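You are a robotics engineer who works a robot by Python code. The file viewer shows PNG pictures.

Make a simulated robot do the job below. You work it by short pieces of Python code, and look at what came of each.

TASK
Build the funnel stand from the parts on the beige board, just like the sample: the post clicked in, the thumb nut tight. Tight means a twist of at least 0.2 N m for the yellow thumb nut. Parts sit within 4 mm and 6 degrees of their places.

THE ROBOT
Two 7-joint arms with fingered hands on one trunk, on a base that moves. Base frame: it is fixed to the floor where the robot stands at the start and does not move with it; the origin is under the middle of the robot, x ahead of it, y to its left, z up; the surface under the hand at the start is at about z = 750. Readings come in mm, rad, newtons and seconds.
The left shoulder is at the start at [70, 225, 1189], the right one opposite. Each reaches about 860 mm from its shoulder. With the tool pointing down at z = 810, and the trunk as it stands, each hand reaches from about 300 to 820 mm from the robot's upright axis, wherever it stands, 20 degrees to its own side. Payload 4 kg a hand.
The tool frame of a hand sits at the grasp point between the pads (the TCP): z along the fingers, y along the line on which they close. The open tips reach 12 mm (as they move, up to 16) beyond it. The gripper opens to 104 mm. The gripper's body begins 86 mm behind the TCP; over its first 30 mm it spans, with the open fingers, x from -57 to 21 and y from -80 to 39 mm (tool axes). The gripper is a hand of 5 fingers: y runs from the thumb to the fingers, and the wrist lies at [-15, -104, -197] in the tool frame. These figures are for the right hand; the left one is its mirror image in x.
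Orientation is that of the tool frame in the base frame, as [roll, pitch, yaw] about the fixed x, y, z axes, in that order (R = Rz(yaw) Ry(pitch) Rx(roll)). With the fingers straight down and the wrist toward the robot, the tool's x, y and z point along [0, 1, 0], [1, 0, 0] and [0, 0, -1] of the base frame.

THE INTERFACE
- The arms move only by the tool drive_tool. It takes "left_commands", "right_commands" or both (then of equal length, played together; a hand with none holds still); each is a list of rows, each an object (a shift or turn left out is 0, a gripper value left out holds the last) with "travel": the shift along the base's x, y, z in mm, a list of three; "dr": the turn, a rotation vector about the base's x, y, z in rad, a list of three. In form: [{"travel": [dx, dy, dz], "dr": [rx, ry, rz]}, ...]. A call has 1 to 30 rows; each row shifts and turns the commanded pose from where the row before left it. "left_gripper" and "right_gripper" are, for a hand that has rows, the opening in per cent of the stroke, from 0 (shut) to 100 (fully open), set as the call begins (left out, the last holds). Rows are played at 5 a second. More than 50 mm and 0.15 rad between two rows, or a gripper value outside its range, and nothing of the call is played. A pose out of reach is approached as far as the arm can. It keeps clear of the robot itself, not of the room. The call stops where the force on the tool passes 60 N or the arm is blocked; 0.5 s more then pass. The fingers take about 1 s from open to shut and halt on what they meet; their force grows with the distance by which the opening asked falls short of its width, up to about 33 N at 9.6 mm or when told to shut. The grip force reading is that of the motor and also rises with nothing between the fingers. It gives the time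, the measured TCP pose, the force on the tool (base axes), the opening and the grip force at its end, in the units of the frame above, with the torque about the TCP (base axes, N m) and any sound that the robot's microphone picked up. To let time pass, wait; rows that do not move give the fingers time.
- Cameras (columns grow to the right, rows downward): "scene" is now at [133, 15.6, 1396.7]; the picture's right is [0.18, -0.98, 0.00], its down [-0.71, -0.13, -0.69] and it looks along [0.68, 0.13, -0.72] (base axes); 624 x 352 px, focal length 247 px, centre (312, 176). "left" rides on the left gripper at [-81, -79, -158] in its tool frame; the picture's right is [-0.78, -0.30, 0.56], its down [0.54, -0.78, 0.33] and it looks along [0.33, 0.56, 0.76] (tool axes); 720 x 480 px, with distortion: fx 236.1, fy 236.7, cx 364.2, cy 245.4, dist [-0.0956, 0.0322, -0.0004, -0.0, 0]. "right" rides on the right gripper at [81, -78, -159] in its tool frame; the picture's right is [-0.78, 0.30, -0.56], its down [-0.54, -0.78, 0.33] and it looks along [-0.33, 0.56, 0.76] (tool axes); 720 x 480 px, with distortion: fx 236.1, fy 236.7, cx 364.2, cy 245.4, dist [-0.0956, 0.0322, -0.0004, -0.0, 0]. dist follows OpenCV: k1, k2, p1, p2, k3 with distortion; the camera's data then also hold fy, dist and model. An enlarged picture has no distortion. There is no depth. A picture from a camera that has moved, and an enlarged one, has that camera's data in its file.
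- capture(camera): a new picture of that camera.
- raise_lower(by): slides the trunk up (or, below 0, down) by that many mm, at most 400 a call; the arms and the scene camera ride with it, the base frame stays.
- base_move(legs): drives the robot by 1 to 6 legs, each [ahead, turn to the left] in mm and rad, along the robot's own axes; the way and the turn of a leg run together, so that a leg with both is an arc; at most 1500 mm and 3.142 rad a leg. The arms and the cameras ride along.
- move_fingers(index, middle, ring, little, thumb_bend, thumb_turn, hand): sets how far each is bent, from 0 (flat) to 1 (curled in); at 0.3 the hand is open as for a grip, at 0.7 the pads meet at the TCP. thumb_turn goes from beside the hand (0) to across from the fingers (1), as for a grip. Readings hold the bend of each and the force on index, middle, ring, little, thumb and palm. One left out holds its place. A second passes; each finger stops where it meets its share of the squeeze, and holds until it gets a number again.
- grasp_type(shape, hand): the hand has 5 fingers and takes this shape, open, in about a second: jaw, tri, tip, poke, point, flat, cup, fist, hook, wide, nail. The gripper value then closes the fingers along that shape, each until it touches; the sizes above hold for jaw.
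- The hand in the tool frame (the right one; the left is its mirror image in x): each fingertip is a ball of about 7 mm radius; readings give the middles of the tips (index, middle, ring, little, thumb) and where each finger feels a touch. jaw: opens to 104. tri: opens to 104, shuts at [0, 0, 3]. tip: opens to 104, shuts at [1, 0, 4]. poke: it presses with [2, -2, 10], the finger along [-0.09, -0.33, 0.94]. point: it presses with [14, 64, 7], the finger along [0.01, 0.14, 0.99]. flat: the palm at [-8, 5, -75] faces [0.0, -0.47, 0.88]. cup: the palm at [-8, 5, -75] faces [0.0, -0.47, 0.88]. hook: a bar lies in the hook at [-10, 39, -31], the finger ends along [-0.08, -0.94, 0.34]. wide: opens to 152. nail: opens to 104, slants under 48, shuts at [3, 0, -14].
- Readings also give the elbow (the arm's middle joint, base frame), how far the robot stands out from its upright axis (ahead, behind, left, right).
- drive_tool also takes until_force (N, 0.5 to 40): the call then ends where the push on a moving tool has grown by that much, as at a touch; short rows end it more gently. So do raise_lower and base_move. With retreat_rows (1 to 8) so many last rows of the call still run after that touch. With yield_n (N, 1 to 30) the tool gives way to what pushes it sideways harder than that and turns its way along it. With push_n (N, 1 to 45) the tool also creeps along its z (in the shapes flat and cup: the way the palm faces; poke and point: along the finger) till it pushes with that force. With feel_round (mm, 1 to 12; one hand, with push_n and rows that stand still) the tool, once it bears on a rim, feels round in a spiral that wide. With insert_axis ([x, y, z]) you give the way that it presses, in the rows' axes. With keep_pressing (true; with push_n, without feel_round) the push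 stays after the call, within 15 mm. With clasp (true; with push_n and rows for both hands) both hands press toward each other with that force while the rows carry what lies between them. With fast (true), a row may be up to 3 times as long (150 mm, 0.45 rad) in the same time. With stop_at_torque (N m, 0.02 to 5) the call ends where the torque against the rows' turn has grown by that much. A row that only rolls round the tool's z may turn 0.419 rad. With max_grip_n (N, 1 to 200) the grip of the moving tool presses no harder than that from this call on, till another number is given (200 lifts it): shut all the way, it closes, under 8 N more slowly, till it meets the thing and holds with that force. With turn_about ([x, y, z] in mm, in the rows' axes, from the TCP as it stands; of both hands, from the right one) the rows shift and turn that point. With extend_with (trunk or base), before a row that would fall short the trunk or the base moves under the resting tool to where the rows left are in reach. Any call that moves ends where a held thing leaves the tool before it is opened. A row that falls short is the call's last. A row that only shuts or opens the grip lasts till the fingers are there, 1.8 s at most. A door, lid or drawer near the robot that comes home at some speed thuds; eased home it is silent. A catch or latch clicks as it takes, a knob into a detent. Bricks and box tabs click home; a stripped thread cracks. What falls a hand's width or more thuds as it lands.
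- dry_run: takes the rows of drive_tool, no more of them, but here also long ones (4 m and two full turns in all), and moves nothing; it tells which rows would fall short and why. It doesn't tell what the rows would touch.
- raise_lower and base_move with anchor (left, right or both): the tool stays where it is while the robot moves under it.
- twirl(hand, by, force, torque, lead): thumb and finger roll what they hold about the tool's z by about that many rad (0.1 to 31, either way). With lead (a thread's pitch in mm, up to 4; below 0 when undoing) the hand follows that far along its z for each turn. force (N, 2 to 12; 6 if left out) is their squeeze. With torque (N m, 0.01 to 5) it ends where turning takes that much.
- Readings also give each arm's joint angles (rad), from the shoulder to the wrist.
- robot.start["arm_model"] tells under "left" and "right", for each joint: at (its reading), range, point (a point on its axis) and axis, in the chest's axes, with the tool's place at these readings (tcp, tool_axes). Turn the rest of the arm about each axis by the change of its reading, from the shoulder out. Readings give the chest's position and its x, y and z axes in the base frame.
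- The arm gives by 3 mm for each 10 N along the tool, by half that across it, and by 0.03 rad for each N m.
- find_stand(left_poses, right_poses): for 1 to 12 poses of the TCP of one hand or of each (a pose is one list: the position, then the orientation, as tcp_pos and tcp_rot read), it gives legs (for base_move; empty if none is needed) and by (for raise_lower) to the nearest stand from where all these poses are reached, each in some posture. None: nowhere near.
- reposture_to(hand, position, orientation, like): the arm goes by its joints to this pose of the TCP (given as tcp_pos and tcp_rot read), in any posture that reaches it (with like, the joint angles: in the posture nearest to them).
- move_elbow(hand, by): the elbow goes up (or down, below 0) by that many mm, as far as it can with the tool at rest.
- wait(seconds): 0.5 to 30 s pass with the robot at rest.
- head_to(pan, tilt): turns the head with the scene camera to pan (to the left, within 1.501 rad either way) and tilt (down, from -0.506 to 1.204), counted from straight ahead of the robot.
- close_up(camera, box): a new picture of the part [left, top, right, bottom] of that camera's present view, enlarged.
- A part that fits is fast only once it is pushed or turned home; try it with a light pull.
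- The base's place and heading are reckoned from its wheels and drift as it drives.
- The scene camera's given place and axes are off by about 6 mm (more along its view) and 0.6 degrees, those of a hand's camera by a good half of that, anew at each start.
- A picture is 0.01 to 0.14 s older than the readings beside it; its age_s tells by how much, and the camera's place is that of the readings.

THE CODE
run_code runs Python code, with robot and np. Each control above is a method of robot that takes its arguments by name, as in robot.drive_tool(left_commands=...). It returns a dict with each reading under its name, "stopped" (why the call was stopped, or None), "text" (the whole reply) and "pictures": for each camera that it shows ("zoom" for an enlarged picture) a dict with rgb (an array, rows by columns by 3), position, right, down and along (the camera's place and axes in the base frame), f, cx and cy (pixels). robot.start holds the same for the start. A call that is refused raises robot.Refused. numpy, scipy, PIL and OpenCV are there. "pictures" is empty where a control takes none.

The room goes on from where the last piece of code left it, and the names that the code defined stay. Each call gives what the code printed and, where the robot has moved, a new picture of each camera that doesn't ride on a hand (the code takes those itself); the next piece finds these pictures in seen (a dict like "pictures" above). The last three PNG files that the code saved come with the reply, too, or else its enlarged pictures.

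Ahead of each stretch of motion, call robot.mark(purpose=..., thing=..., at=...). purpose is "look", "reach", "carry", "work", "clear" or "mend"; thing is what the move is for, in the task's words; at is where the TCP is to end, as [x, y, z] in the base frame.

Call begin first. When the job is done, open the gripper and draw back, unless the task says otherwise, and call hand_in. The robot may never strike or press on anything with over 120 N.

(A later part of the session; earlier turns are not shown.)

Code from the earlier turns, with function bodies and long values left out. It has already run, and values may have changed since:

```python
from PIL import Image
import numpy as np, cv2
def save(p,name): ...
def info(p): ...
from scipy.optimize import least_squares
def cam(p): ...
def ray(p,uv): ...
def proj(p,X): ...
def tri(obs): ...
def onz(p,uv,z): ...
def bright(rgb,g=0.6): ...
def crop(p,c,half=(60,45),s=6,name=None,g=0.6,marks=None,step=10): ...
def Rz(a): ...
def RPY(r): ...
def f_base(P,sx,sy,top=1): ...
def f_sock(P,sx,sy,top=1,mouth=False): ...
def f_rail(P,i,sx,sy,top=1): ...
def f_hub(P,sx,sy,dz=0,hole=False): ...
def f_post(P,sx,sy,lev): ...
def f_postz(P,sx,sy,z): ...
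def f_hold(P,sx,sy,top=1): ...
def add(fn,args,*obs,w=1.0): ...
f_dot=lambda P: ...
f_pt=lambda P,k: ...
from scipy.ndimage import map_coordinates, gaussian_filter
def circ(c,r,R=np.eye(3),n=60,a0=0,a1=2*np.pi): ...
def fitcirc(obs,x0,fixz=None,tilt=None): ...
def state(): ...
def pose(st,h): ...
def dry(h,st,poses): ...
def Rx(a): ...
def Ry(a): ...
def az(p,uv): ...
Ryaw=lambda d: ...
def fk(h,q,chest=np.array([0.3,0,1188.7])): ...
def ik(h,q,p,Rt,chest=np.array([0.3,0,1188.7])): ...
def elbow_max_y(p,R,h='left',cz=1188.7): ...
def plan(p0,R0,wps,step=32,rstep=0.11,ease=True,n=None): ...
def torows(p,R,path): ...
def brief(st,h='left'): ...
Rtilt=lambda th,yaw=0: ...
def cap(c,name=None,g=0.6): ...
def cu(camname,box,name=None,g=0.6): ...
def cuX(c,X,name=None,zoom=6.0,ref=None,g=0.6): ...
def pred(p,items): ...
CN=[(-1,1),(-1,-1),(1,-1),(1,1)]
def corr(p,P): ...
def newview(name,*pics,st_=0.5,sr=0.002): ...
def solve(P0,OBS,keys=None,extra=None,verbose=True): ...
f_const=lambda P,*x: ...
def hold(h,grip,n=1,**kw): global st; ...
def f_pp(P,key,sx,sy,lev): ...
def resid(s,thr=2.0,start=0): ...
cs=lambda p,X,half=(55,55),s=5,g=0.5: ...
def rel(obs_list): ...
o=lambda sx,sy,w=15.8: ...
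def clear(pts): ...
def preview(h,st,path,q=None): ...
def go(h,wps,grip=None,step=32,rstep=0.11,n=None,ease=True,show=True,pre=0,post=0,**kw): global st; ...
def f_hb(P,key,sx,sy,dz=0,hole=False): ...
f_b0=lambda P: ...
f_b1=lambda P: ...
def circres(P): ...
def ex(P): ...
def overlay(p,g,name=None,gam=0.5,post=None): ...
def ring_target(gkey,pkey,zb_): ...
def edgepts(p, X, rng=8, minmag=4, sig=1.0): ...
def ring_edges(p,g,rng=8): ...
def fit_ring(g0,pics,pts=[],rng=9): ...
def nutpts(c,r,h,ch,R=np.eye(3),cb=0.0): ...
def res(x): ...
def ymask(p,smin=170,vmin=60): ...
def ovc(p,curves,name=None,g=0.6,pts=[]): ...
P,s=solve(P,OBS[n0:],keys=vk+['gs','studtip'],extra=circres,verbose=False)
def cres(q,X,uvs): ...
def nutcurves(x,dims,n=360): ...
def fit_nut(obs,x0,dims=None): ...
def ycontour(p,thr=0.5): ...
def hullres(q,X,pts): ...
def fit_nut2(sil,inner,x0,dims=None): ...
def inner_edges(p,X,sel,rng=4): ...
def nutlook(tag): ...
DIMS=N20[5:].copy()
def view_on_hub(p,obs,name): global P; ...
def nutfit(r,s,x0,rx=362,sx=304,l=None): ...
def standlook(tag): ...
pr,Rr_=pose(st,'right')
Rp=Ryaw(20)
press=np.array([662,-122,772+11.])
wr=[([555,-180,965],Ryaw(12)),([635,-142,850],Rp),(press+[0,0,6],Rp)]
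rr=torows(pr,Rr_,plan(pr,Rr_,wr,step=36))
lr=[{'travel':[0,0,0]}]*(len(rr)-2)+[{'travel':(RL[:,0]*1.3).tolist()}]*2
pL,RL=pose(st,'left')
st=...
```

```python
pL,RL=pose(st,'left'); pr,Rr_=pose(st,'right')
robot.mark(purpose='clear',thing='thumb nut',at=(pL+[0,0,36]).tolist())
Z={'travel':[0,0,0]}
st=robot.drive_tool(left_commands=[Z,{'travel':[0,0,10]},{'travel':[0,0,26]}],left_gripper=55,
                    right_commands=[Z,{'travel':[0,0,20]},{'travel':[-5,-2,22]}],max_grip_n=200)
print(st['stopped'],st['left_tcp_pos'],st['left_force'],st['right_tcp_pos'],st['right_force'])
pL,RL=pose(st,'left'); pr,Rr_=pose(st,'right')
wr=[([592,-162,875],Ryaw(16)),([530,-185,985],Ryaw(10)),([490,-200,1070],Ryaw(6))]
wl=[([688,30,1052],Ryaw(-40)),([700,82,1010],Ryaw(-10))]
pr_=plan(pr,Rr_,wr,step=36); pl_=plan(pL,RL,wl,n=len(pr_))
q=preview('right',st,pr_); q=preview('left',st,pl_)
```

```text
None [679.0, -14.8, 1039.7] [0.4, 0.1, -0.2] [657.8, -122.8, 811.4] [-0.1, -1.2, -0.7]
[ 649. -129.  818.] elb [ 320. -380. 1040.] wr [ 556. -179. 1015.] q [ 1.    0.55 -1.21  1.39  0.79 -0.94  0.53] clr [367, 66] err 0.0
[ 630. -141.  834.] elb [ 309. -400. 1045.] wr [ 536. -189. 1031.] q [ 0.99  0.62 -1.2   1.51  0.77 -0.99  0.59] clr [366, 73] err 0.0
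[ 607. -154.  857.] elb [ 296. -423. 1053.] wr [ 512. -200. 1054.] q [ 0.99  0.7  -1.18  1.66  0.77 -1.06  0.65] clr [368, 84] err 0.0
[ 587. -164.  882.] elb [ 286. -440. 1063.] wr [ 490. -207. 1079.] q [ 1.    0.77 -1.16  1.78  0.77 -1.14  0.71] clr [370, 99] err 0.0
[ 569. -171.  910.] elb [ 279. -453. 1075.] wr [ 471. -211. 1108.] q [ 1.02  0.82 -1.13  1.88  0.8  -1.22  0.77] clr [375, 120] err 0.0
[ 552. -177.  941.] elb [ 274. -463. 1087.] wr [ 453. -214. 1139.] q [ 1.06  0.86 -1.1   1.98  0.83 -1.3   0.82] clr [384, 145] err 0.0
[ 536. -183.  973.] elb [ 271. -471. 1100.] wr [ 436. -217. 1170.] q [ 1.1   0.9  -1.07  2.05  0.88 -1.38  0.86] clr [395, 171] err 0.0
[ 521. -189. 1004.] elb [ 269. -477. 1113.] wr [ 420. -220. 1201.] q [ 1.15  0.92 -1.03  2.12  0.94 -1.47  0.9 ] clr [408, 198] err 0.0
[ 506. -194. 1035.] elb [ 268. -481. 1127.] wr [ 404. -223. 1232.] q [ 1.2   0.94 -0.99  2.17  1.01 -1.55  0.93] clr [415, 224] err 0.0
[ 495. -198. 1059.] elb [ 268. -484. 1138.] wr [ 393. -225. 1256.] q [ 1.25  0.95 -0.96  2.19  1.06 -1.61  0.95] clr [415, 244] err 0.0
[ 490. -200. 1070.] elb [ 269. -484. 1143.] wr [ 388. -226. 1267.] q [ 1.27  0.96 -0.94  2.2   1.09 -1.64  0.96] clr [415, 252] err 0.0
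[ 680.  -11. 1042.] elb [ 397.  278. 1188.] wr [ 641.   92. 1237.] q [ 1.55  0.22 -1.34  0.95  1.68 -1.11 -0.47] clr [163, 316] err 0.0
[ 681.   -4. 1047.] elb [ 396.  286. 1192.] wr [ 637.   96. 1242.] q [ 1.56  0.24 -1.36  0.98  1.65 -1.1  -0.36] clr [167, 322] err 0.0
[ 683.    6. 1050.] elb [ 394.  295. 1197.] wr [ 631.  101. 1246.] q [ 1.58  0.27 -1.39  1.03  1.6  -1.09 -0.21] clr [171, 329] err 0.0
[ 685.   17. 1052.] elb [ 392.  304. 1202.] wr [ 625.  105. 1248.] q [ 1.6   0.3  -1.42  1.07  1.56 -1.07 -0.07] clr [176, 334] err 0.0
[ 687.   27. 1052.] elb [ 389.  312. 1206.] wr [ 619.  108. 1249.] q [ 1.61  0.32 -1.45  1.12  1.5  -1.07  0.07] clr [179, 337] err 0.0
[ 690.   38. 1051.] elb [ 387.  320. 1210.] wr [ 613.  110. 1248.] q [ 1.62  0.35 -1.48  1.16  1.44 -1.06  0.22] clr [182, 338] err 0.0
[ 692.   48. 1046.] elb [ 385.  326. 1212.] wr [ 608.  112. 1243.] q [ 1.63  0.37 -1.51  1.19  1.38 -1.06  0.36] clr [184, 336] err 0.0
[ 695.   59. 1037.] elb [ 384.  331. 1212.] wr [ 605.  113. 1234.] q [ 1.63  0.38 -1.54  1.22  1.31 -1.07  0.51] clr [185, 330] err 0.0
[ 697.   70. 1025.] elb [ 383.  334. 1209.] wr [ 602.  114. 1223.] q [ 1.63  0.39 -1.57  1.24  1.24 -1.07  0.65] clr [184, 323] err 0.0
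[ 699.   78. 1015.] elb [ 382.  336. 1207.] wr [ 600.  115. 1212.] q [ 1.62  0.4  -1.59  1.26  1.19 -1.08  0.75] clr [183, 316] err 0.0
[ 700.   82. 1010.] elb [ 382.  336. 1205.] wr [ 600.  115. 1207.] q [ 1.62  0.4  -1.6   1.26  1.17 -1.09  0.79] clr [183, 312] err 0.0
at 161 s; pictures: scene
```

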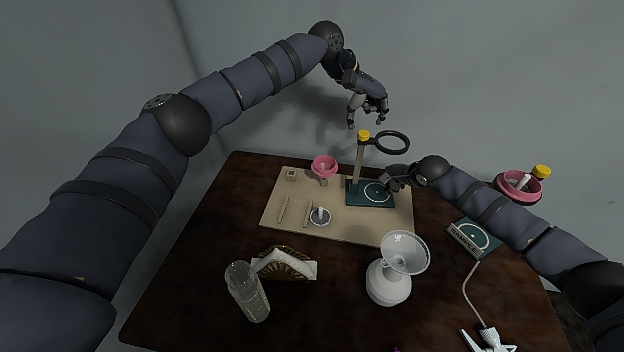

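```python
Gf=np.array([702.4,86.2,858.2]); Rfu=Ryaw(-20)
robot.mark(purpose='reach',thing='funnel',at=Gf.tolist())
st=robot.grasp_type(shape='tri',hand='left')
pL,RL=pose(st,'left'); pr,Rr_=pose(st,'right')
wl=[([690,42,1036],Ryaw(-44)),([701,82,965],Ryaw(-24)),(Gf+[0,0,42],Rfu)]
pr_=plan(pr,Rr_,wr,step=34); pl_=plan(pL,RL,wl,n=len(pr_))
st=robot.drive_tool(left_commands=torows(pL,RL,pl_),right_commands=torows(pr,Rr_,pr_),right_gripper=100,left_gripper=94); brief(st); print(st['right_tcp_pos'],st['right_force'],st['right_elbow'])
L27=cap('left'); l27=cu('left',[290,190,530,350],'l27.png',0.6)
R27=cap('right','R27.png')
s27=cuX('scene',[700,70,860],'s27.png',zoom=5)
```

```text
t 165.7 stopped None
  tcp_pos [703.0, 85.4, 899.8]
  tcp_rot [3.141, 0.003, 1.225]
  force [0.4, -0.3, -0.6]
  ft_torque [0.01, 0.02, -0.01]
  gripper_width 97.4
  gripper_force 0.0
  finger forces [0.0, 0.1, 0.0, 0.0, 0.0, 0.1]
  fingertips [[-7.8, 56.1, 4.2], [8.4, 55.9, 4.7], [24.7, -7.3, -56.4], [36.1, -7.7, -62.0], [0.4, -55.3, 3.0]]
  joint angles [1.41, 0.401, -1.604, 1.171, 1.129, -0.855, 0.585]
  elbow [378.4, 335.5, 1140.5]
  out [780.0, 270.0, 405.0, 560.0] chest [0.4, 0.7, 1194.3] base [-0.1, 1.5, -0.003]
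  >> left joints allow a turn about the tool's z of: [1.047, -1.571]
  >> right joints allow a turn about the tool's z of: [2.443, -3.665]
[489.0, -200.8, 1069.6] [-0.4, 0.3, 0.2] [268.5, -484.4, 1142.5]
at 166 s; pictures: scene, l27.png, R27.png, s27.png
```

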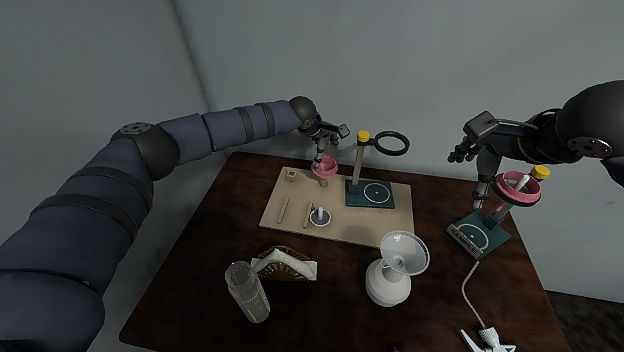

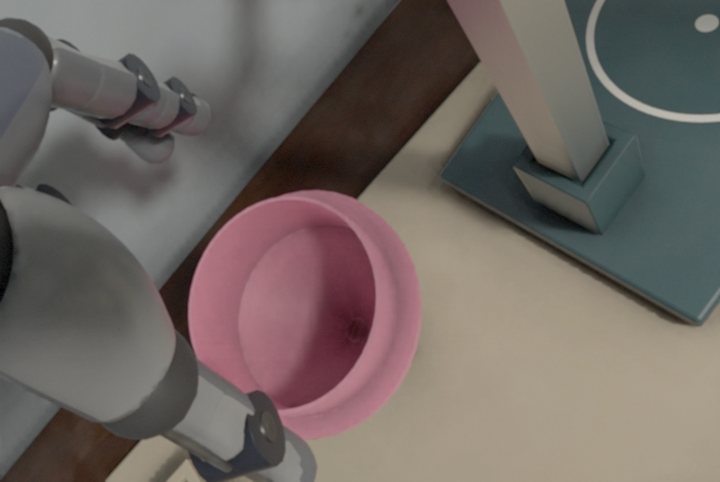

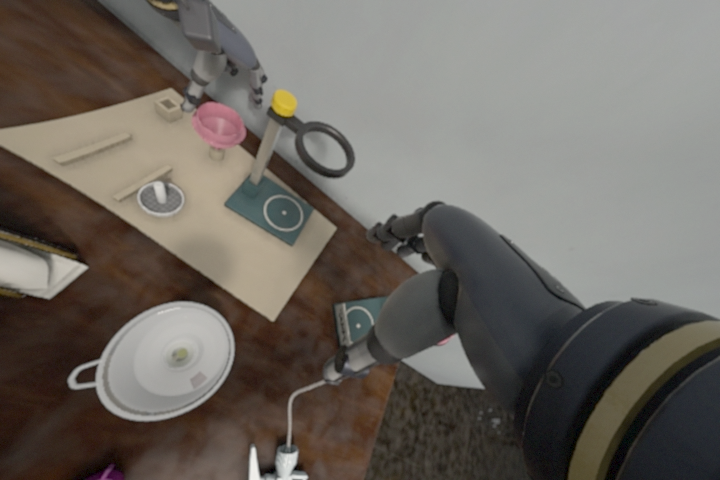

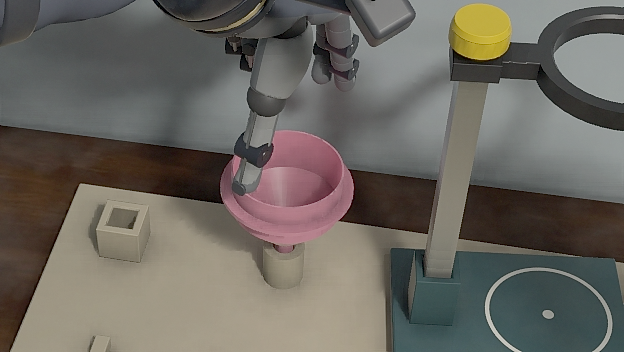

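```python
p,R=pose(st,'left'); FT=p+np.array(st['left_fingertips'])@R.T
r27=cuX('right',[700,70,860],None,zoom=5,ref=R27)
cur=[circ([702.4,86.2,860.5],36.4),circ([702.1,85.9,846.3],43.15),np.array([f_hold(P,*c) for c in CN])]
a=ovc(l27,cur,pts=[FT[0],FT[1],FT[4]]); b=ovc(r27,cur,pts=[FT[0],FT[1],FT[4]]); c=ovc(s27,cur,pts=[FT[0],FT[1],FT[4]])
Image.fromarray(np.hstack([a,b])).save('o1.png'); Image.fromarray(c).save('o2.png')
st27=cuX('scene',[680,-55,995],None); rt27=cuX('right',[680,-55,995],None,zoom=4.5,ref=R27); sm27=cuX('scene',[605,-395,985],None)
Image.fromarray(np.vstack([np.hstack([bright(st27['rgb']),bright(sm27['rgb'])]),np.hstack([bright(rt27['rgb']),np.zeros((482,528,3),np.uint8)])])).save('o3.png')
```

```text
at 166 s; pictures: o1.png, o2.png, o3.png
```

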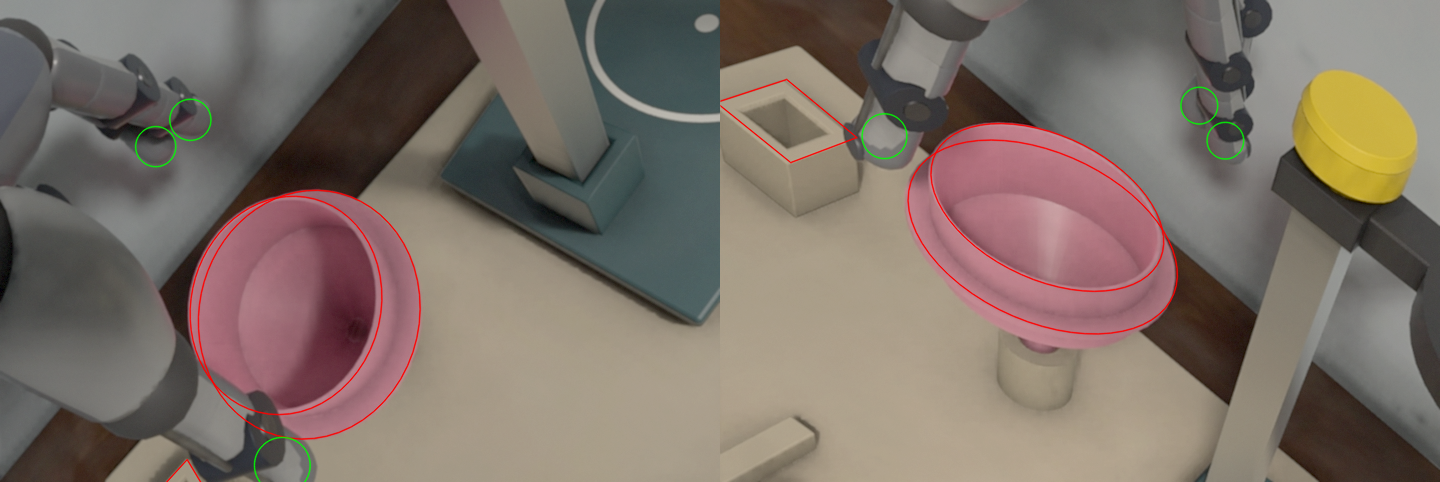

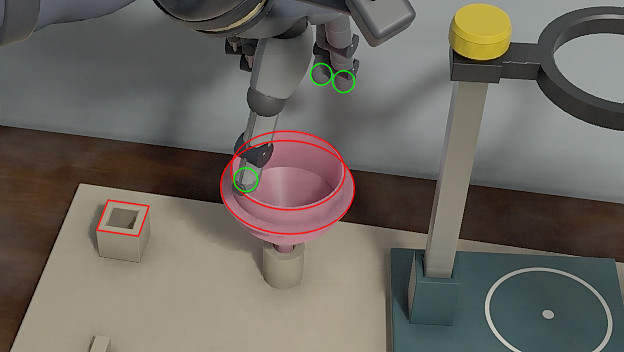

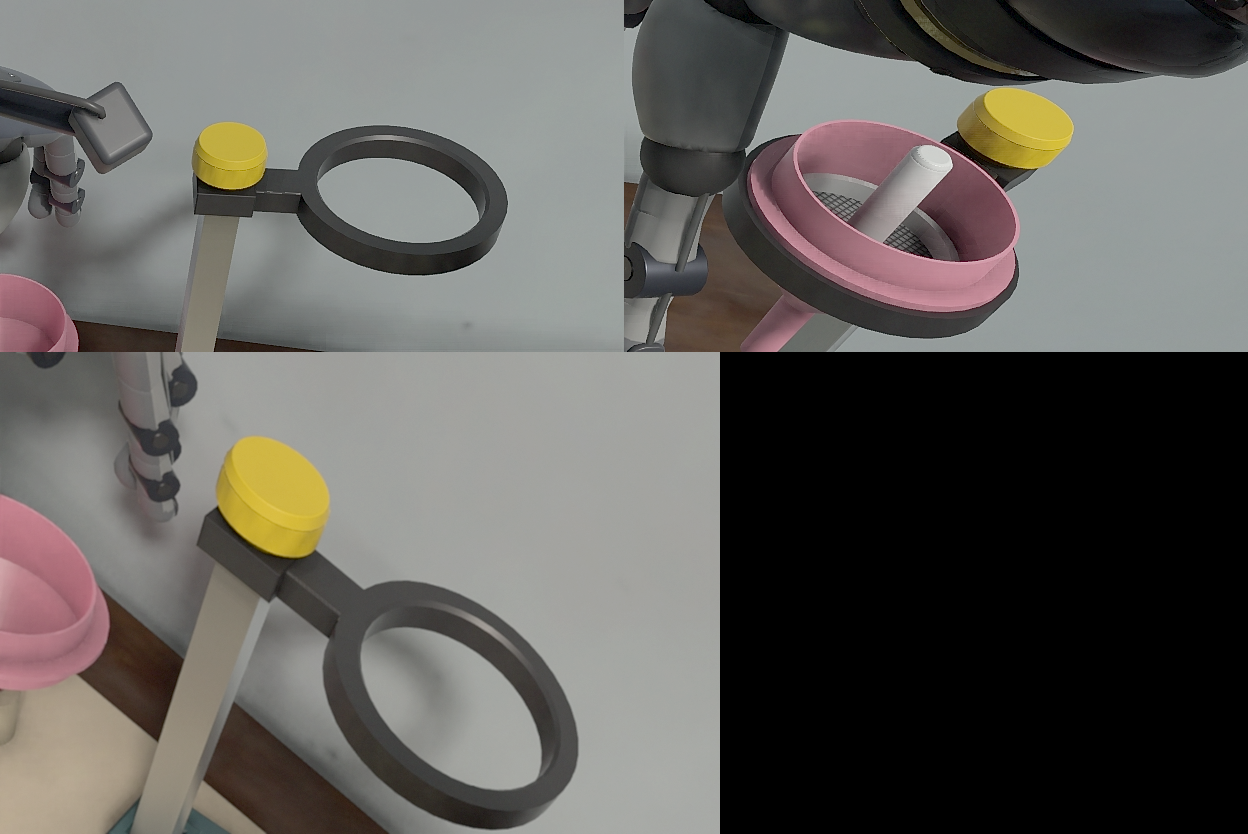

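```python
pts=[(st27,(-1,-1),(198,194)),(st27,(1,-1),(255,195.5)),(st27,(-1,-1,1),(195.5,214)),(st27,(1,-1,1),(251,216)),
     (rt27,(-1,-1),(205,167)),(rt27,(1,-1),(282,224)),(rt27,(-1,-1,1),(197,192)),(rt27,(1,-1,1),(271,250))]
g27,e,f=fit_ring([678,-15.5,990,0,0,-1.46],[st27,rt27],pts,rng=8); print(np.round(g27,3).tolist(),e,f)
RC=g27[:3]+RPY(g27[3:])@[P['rg'][0],0,-0.55]; print('ring centre',RC)
x,e,sd=fit_nut2([(rt27,.7,ycontour(rt27)[::30]),(st27,.8,ycontour(st27)[::14])],[],[678,-16,1009,0,0],DIMS); print('nut',np.round(x,3).tolist(),np.abs(e).mean(),'above hub',x[2]-g27[2])
sb27=cuX('scene',[683,-70,790],'sb27.png',g=.5); rb27=cuX('right',[683,-70,790],'rb27.png',zoom=5,ref=R27,g=.5)
def whitedot(p,X):
    u=proj(corr(p,P),X)[0].astype(int); w=p['rgb'][u[1]-22:u[1]+22,u[0]-22:u[0]+22,0].astype(float); m=w>(w.min()+w.max())/2; yy,xx=np.nonzero(m); return np.array([xx.mean()+u[0]-22,yy.mean()+u[1]-22])
dot=tri([(corr(pp,P),whitedot(pp,f_dot(P))) for pp in (sb27,rb27)]); print('dot',dot,[onz(corr(pp,P),whitedot(pp,f_dot(P)),772) for pp in (sb27,rb27)])
# sample: ring outline, hub corner and nut in one picture
cn=ycontour(sm27)[::14]; q=corr(sm27,P)
ringuv_bot=[(100,215),(180,299),(300,337),(370,318)]; ringuv_top=[(160,135),(393,262),(250,304)]
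def res(x):
    c=np.array([x[0],x[1],x[2]]); hub=c+Rz(x[3])@[-78.2,0,0.55]
    o=cres(q,circ(c-[0,0,10.45],45.8,n=360),ringuv_bot[1:])+cres(q,circ(c,45.8,n=360),ringuv_top[:2])
    o+=list(0.5*hullres(q,np.vstack(nutcurves([hub[0],hub[1],hub[2]+x[4],0,0],DIMS,120)),cn))
    return np.array(o)
s_=least_squares(res,[578,-365,980,2.27,19]); print('sample',s_.x,np.round(s_.fun[:5],1),np.abs(s_.fun[5:]).mean(),np.sqrt(np.diag(np.linalg.pinv(s_.jac.T@s_.jac))))
```

```text
[678.952, -16.758, 989.16, 0.025, 0.001, -1.477] 0.6978631244509889 [-0.02  0.21  0.92  2.09 -0.92  0.11  0.75  1.5   1.2  -3.31 -2.54 -0.63  1.11  0.57 -1.51 -0.2 ]
ring centre [686.29 -94.64 988.56]
nut [679.352, -16.769, 1009.097, -0.0, 0.042] 0.9624999999999999 above hub 19.9370129387205
dot (array([687.87, -94.17, 772.6 ]), array([0.66, 0.66])) [array([689.06, -93.9 , 772.  ]), array([687.65, -94.57, 772.  ])]
sample [ 597.15 -385.39  963.12    2.26   23.72] [-4.2 -2.1 -4.2 -8.9 -0. ] 2.2215070557756236 [1.65 1.59 1.67 0.   0.38]
at 166 s; pictures: sb27.png, rb27.png
```

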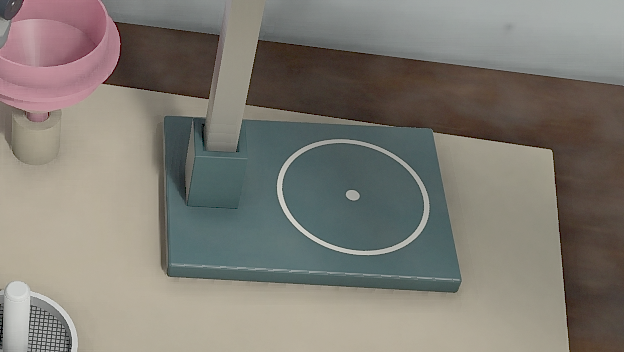

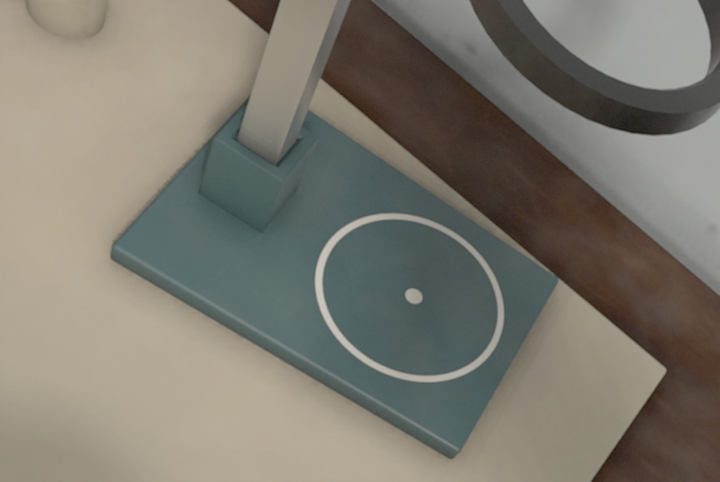

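```python
smb=cuX('scene',[595,-385,775],'smb.png',g=.5)
```

```text
at 166 s; pictures: smb.png
```

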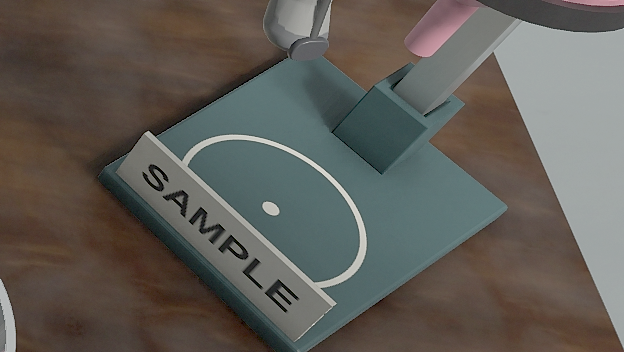

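```python
B0=np.array([P['sock'][0],P['sock'][1],P['zb'][0]+P['base'][5]]); Rb0=Rz(P['base'][2]); loc=lambda X:Rb0.T@(X-B0)
mp=[(f_dot(P),(270.5,208.5)),(f_sock(P,-1,-1,0),(332,131)),(f_sock(P,1,-1,0),(383,174)),(f_sock(P,-1,-1),(375,86)),(f_sock(P,1,-1),(427,128)),(f_sock(P,1,1),(464,103)),(f_base(P,1,1),(508,207)),(f_base(P,-1,-1),(102,168))]
qb=corr(smb,P); qt=corr(sm27,P)
def res(x):
    T=lambda v:x[:3]+Rz(x[3])@v
    o=np.concatenate([proj(qb,T(loc(X)))[0]-uv for X,uv in mp[:7]])
    n=T(np.array([0,0,x[4]])); d=T(loc(f_dot(P)))
    o2=0.3*hullres(qt,np.vstack(nutcurves([*n,0,0],DIMS,120)),cn)
    o3=cres(qt,circ(d+[0,0,x[5]],36.4,n=360),[(169,165),(235,121),(395,225),(320,263)])
    o4=proj(qt,d+[0,0,x[6]])[0]-np.array([309,158])
    return np.concatenate([o,o2,o3,o4,[(x[2]-764)/3]])
s_=least_squares(res,[633,-428,764,-2.4,235,235,245],loss='soft_l1'); print(s_.x,np.round(s_.fun,1)); SM=s_.x
print('mine: nut top above base top',1009.1-B0[2],'ring top',988.6-B0[2])
```

```text
[ 635.96 -434.25  756.01   -2.46  239.89  236.76  254.15] [ 1.  -0.4  0.9  1.9 -0.5  0.9  0.5 -0.2  1.2  0.4  0.7  2.1 -1.4 -2.6 -0.1 -0.  -0.   0.1  0.  -0.4 -1.  -1.8 -2.6 -2.9 -2.9 -3.7 -4.8 -6.1 -7.2 -7.2 -7.
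 -6.3 -5.2 -4.1 -3.1 -2.5 -1.6 -0.6 -0.2 -0.   0.   0.   0.   0.1  0.1  0.1  0.1  0.   0.1  0.1  0.1  0.1 -0.  -0.1 -0.2 -0.2 -0.2 -0.2 -0.2 -0.2 -0.2 -0.3
 -0.4 -0.4 -0.5 -0.6 -0.6 -0.6 -0.6 -0.6 -0.5 -0.5 -0.5 -0.5 -0.4 -0.4 -0.4 -0.3 -0.3 -0.3 -0.3 -0.3 -0.3 -0.2 -0.2 -0.2 -0.1 -0.2 -0.1 -0.4  0.6 -0.2  1.
 -0.8 -0.7 -2.7]
mine: nut top above base top 237.088264099168 ring top 216.588264099168
at 166 s; pictures: none, as the robot has not moved
```

```python
Gf=np.array([702.4,86.2,859.0])+1.0*Rfu[:,1]
go('left',[(Gf,Rfu)],grip=85,step=16,show=False); print(st['left_tcp_pos'],st['left_force'],st['stopped'])
hold('left',0,n=4,max_grip_n=14); print(st.get('left_touch'))
l28=cu('left',[290,170,530,360],'l28.png',0.6); r28=cuX('right',[700,70,850],'r28.png',zoom=5,ref=R27)
```

```text
[703.6, 85.6, 858.4] [-0.3, -0.2, -0.2] None
t 169.1 stopped None
  tcp_pos [703.9, 85.5, 858.4]
  tcp_rot [3.141, 0.003, 1.225]
  force [-0.7, -0.3, 1.3]
  ft_torque [0.05, -0.03, 0.02]
  gripper_width 65.6
  gripper_force 13.9
  finger forces [7.4, 7.3, 0.1, 0.0, 13.6, 0.0]
  fingertips [[-9.1, 38.3, 3.7], [8.0, 38.3, 3.7], [25.2, -7.5, -62.8], [36.1, -6.5, -68.3], [0.0, -41.9, 3.1]]
  joint angles [1.34, 0.377, -1.609, 1.112, 1.089, -0.791, 0.579]
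  elbow [376.4, 326.9, 1121.6]
  out [775.0, 270.0, 397.0, 560.0] chest [0.4, 0.8, 1194.3] base [-0.1, 1.5, -0.003]
  >> left joints allow a turn about the tool's z of: [0.873, -1.396]
[[-6.5, 32.6, 3.7], [8.3, 33.9, 5.9], None, None, [0.1, -36.7, 4.9]]
at 169 s; pictures: scene, l28.png, r28.png
```

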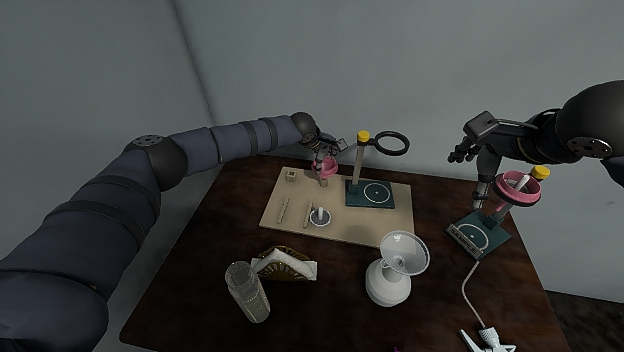

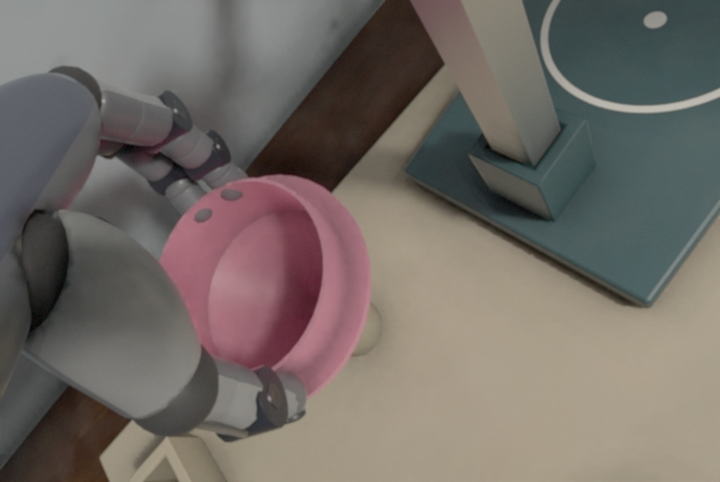

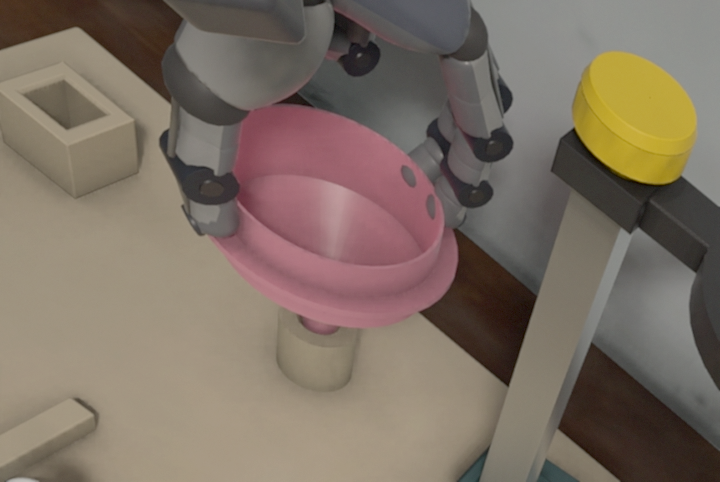

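```python
p,R=pose(st,'left')
fun_tool=R.T@(np.array([702.4,86.2,860.5])-p); fun_tool[1]=-1.6; print(fun_tool)
tgt=np.array([RC[0],RC[1],1007+34.])-R@fun_tool
robot.mark(purpose='carry',thing='funnel',at=(tgt-[0,0,34]).tolist())
wps=[(p+[0,0,55],R),([702,82,1020],R),([698,45,1112],R),([691,-35,1130],R),([tgt[0],-88,1100],R),(tgt,R)]
pl=plan(p,R,wps,step=32); print(len(pl)); q=preview('left',st,pl)
go('left',wps,step=32); print(st.get('left_touch'))
l29=cu('left',[290,170,530,360],'l29.png',0.6); r29=cuX('right',[684,-80,1005],'r29.png',zoom=4,ref=R27); s29=cuX('scene',[684,-80,1000],'s29.png',zoom=5)
```

```text
[ 0.14 -1.6  -2.1 ]
17
[704.  86. 869.] elb [ 376.  330. 1127.] wr [ 611.  136. 1066.] q [ 1.36  0.38 -1.6   1.12  1.1  -0.81  0.58] clr [132, 252] err 0.0
[704.  86. 892.] elb [ 377.  334. 1138.] wr [ 611.  136. 1089.] q [ 1.39  0.4  -1.59  1.16  1.12 -0.85  0.57] clr [142, 262] err 0.0
[704.  85. 923.] elb [ 378.  339. 1153.] wr [ 611.  136. 1120.] q [ 1.44  0.41 -1.58  1.19  1.15 -0.9   0.57] clr [153, 276] err 0.0
[704.  85. 954.] elb [ 379.  341. 1168.] wr [ 610.  135. 1151.] q [ 1.48  0.42 -1.56  1.21  1.18 -0.95  0.56] clr [163, 293] err 0.0
[703.  84. 985.] elb [ 379.  342. 1183.] wr [ 610.  134. 1182.] q [ 1.53  0.42 -1.54  1.22  1.21 -1.    0.55] clr [172, 310] err 0.0
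[ 702.   82. 1015.] elb [ 380.  341. 1197.] wr [ 609.  132. 1212.] q [ 1.58  0.42 -1.52  1.22  1.25 -1.05  0.54] clr [180, 327] err 0.0
[ 701.   78. 1047.] elb [ 381.  337. 1212.] wr [ 608.  128. 1244.] q [ 1.62  0.4  -1.5   1.21  1.28 -1.1   0.52] clr [188, 345] err 0.0
[ 700.   67. 1080.] elb [ 383.  327. 1229.] wr [ 607.  117. 1277.] q [ 1.68  0.37 -1.48  1.18  1.31 -1.15  0.52] clr [195, 359] err 0.0
[ 699.   52. 1106.] elb [ 386.  313. 1243.] wr [ 606.  102. 1303.] q [ 1.72  0.33 -1.47  1.14  1.33 -1.19  0.51] clr [199, 367] err 0.0
[ 697.   32. 1118.] elb [ 388.  296. 1250.] wr [ 604.   82. 1315.] q [ 1.74  0.28 -1.47  1.11  1.34 -1.21  0.53] clr [201, 364] err 0.0
[ 694.    1. 1126.] elb [ 392.  271. 1257.] wr [ 601.   51. 1323.] q [ 1.76  0.2  -1.47  1.05  1.33 -1.22  0.56] clr [201, 354] err 0.0
[ 691.  -32. 1130.] elb [ 394.  242. 1261.] wr [ 598.   18. 1327.] q [ 1.77  0.11 -1.47  0.99  1.33 -1.23  0.58] clr [201, 341] err 0.0
[ 689.  -64. 1122.] elb [ 394.  215. 1258.] wr [ 596.  -14. 1319.] q [ 1.76  0.03 -1.48  0.92  1.31 -1.21  0.6 ] clr [199, 323] err 0.0
[ 688.  -87. 1102.] elb [ 395.  195. 1249.] wr [ 595.  -37. 1299.] q [ 1.73 -0.03 -1.5   0.88  1.29 -1.19  0.62] clr [194, 301] err 0.0
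[ 688.  -93. 1077.] elb [ 396.  193. 1237.] wr [ 595.  -43. 1274.] q [ 1.7  -0.04 -1.52  0.89  1.27 -1.15  0.65] clr [188, 284] err 0.0
[ 688.  -95. 1052.] elb [ 398.  194. 1225.] wr [ 595.  -45. 1249.] q [ 1.66 -0.04 -1.54  0.91  1.24 -1.12  0.68] clr [182, 267] err 0.0
[ 688.  -95. 1039.] elb [ 399.  195. 1218.] wr [ 595.  -45. 1236.] q [ 1.64 -0.03 -1.55  0.92  1.23 -1.1   0.69] clr [178, 258] err 0.0
t 173.1 stopped None
  tcp_pos [687.5, -95.1, 1037.6]
  tcp_rot [-3.138, -0.006, 1.218]
  force [0.2, 0.2, -0.5]
  ft_torque [0.04, -0.02, 0.02]
  gripper_width 63.6
  gripper_force 14.1
  finger forces [7.4, 7.0, 0.0, 0.0, 13.7, 0.1]
  fingertips [[-9.1, 38.3, 3.7], [8.0, 38.3, 3.7], [24.4, -5.4, -65.3], [36.4, -6.0, -71.3], [0.0, -41.9, 3.1]]
  joint angles [1.663, -0.035, -1.578, 0.911, 1.258, -1.1, 0.681]
  elbow [397.7, 192.6, 1219.5]
  out [758.0, 270.0, 308.0, 559.0] chest [0.7, 0.5, 1189.1] base [-0.1, 1.5, -0.003]
  >> left joints allow a turn about the tool's z of: [0.873, -0.698]
[[-6.6, 33.6, 3.9], [8.0, 33.9, 4.6], None, None, [-0.5, -36.9, 2.6]]
at 173 s; pictures: scene, l29.png, r29.png, s29.png
```

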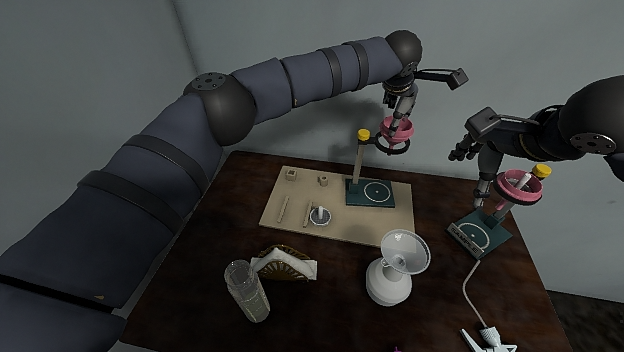

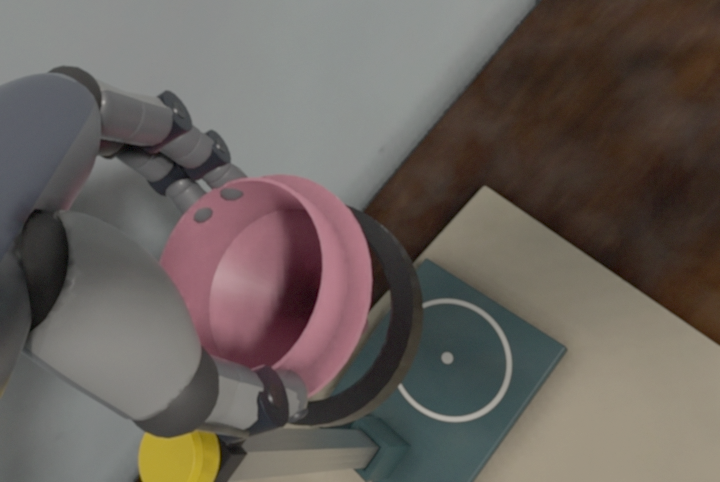

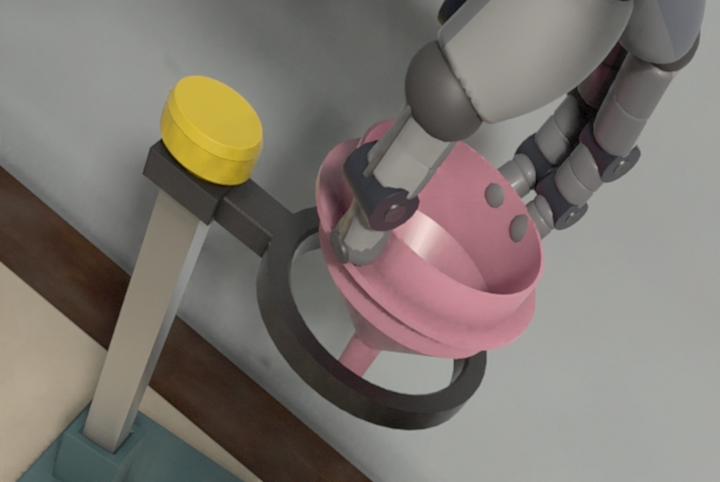

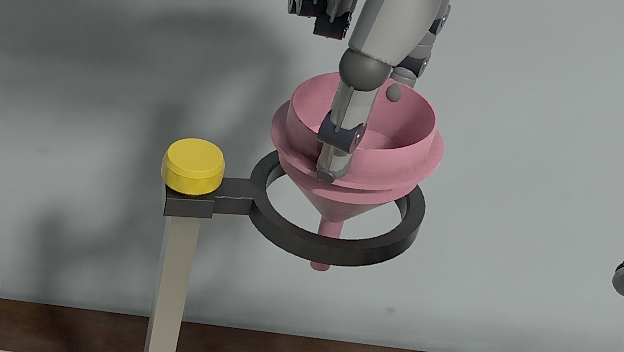

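```python
def fit_fun(obs,x0):
    def res(x):
        R_=RPY([x[3],x[4],0]); c=np.array(x[:3]); cv=[circ(c,36.4,R_,360),circ(c-14.2*R_[:,2],43.15,R_,360)]; out=[]
        for p,lists in obs:
            q=corr(p,P)
            for X,uvs in zip(cv,lists): out+=cres(q,X,uvs)
        return np.array(out)
    s=least_squares(res,x0,loss='soft_l1',x_scale='jac'); return s.x,np.round(s.fun,1)
# per-view offsets from the ring itself
def ring_shift(p):
    es=ring_edges(p,g27,5); q=corr(p,P); Rg_=RPY(g27[3:]); cur={dz:proj(q,circ(g27[:3]+Rg_@[P['rg'][0],0,-dz],P['rg'][1],Rg_,360)) for dz in (0.55,11.0)}
    def res(d):
        o=[]
        for dz,uv in es:
            c=cur[dz]+d; i=np.linalg.norm(c-uv,axis=1).argmin(); t=c[(i+1)%360]-c[i-1]; t/=np.linalg.norm(t); e=uv-c[i]; o.append(e[0]*t[1]-e[1]*t[0])
        return np.r_[o,0.1*d]
    return least_squares(res,[0.,0.],loss='cauchy').x
for pp in (r29,s29,l29):
    d=ring_shift(pp); print(d); pp['cx']+=d[0]; pp['cy']+=d[1]
x,e=fit_fun([(r29,[[(543,255),(500,294),(480,159),(440,277)],[(536,305),(318,180),(335,148)]]),(s29,[[(287,110),(325,73),(437,121),(375,150)],[(271,130),(444,148)]]),(l29,[[(323,260),(260,176),(175,228)],[(372,275),(340,205)]])],[686.3,-94.6,1040,0,0])
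print(np.round(x,3).tolist(),e); F29=x
R_=RPY([x[3],x[4],0]); print('offset at the seat',x[:3]-22*R_[:,2]-RC)
cv=[circ(x[:3],36.4,R_),circ(x[:3]-14.2*R_[:,2],43.15,R_),circ(RC,45.8)]
Image.fromarray(np.hstack([ovc(l29,cv),ovc(r29,cv)])).save('o1.png'); ovc(s29,cv,'o2.png');
```

```text
[-0.2   0.13]
[-0.58 -0.43]
[-2.43  0.41]
[687.56, -95.066, 1041.115, -0.044, 0.034] [ 0.1  0.6  1.  -3.1  0.4  0.3 -0.3 -0.7 -1.4 -0.6  0.5  1.5 -0.5  1.4 -1.2 -0.1 -7.1  1.9]
offset at the seat [ 0.52 -1.39 30.59]
at 173 s; pictures: o1.png, o2.png
```

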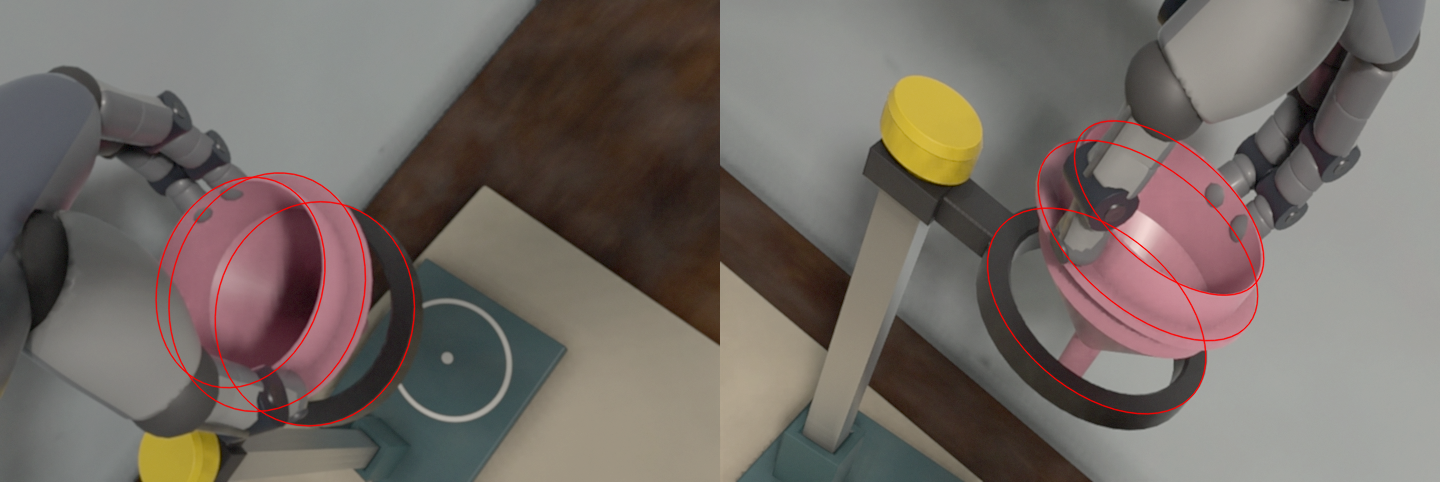

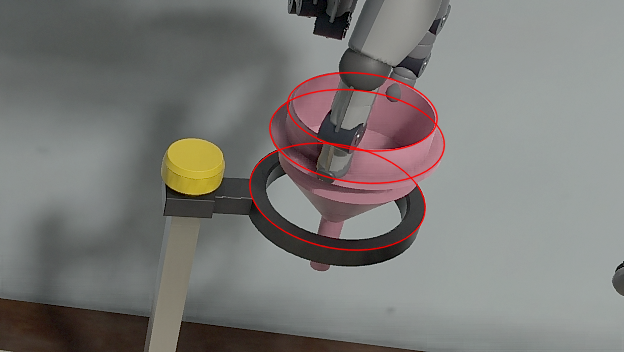

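```python
for tl in ((0,0),(-0.02,0.015),(F29[3],F29[4])):
    u=RPY([*tl,0])[:,2]; print(tl,[np.round(proj(corr(pp,P),[F29[:3]-L*u for L in (70,98)]),1).tolist() for pp in (s29,r29)])
X,e=tri([(corr(s29,P),(333,216)),(corr(r29,P),(369,339))]); print(X,e)
```

```text
(0, 0) [[[329.4, 217.6], [318.1, 256.3]], [[367.4, 337.1], [339.6, 378.8]]]
(-0.02, 0.015) [[[332.1, 219.0], [321.7, 258.3]], [[368.9, 340.8], [341.6, 383.8]]]
(np.float64(-0.04391279076439945), np.float64(0.034229263152660894)) [[[335.3, 220.8], [326.1, 260.9]], [[370.7, 345.3], [343.9, 389.8]]]
[684.47 -96.25 974.3 ] [0.45 0.45]
at 173 s; pictures: none, as the robot has not moved
```

```python
p,R=pose(st,'left'); z29=p[2]
R_=RPY([-0.02,0.035,0]); seat=F29[:3]-22*R_[:,2]; dR=R_.T
a=np.array([RC[0],RC[1],seat[2]-10])+dR@(p-seat); print(p,a)
rows=torows(p,R,plan(p,R,[(a,dR@R)],n=2,ease=False))+[{'travel':[0,0,-5]}]*3+[{'travel':[0,0,-2.5]}]*6
st=robot.drive_tool(left_commands=rows,until_force=2.5); brief(st); print('went',z29-st['left_tcp_pos'][2])
r30=cuX('right',[684,-80,1000],'r30.png',zoom=4,ref=R27); s30=cuX('scene',[684,-80,995],'s30.png',zoom=6)
```

```text
[ 687.5  -95.1 1037.6] [ 686.35  -94.61 1027.62]
t 175.0 stopped stopped in row 7 (left hand): the force on the tool changed by as much as was asked; the commanded pose now lies on the row's line, as far along as the tool got
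  tcp_pos [686.6, -94.6, 1014.5]
  tcp_rot [3.119, -0.031, 1.219]
  force [-0.3, -0.4, -0.3]
  ft_torque [-0.02, 0.01, -0.01]
  gripper_width 63.7
  gripper_force 13.5
  finger forces [7.7, 7.0, 0.0, 0.1, 14.0, 0.1]
  fingertips [[-9.1, 38.3, 3.7], [8.0, 38.3, 3.7], [24.4, -5.4, -65.3], [36.4, -6.0, -71.3], [0.0, -41.9, 3.1]]
  joint angles [1.63, -0.019, -1.609, 0.965, 1.185, -1.066, 0.74]
  elbow [398.8, 199.7, 1206.2]
  out [756.0, 270.0, 308.0, 559.0] chest [0.5, 0.5, 1189.1] base [-0.1, 1.5, -0.003]
  >> left joints allow a turn about the tool's z of: [0.873, -0.873]
  >> stopped in row 7 (left hand): the force on the tool changed by as much as was asked; the commanded pose now lies on the row's line, as far along as the tool got
went 23.09999999999991
at 175 s; pictures: scene, r30.png, s30.png
```

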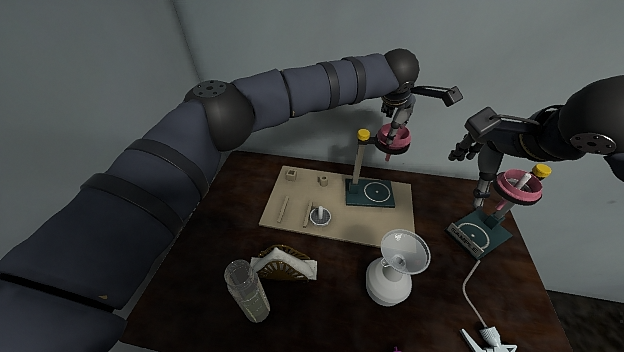

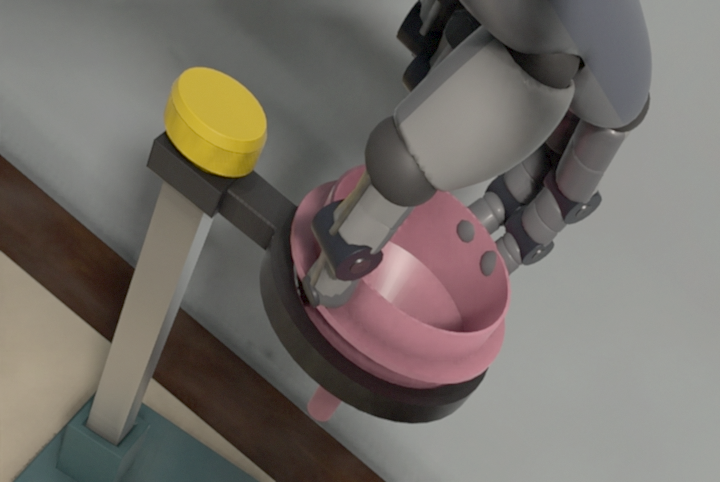

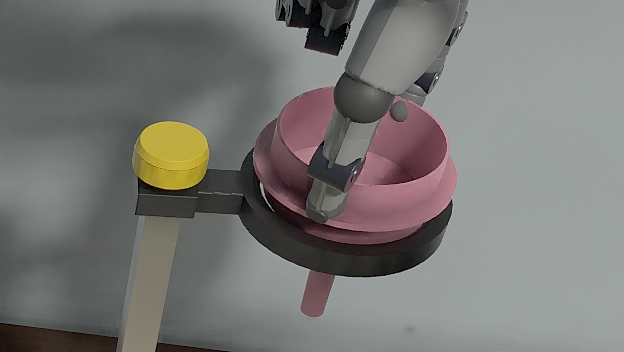

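```python
l30=cu('left',[290,170,530,400],'l30.png',0.6)
for pp in (r30,s30,l30):
    d=ring_shift(pp); print(d)
def pinkmask(p):
    a=p['rgb'].astype(float); return gaussian_filter(a[...,0]-a[...,1],0.7)
Image.fromarray(np.hstack([crop(s30,(345,200),(125,125),3,g=0.5),crop(r30,(385,300),(135,125),3,g=0.5)])).save('c1.png')
a=overlay(r30,g27); b=overlay(s30,g27); Image.fromarray(np.hstack([a[90:442],b])).save('o1.png')
```

```text
[-0.74  1.21]
[-0.44  0.12]
[-1.93 -1.44]
at 175 s; pictures: l30.png, c1.png, o1.png
```

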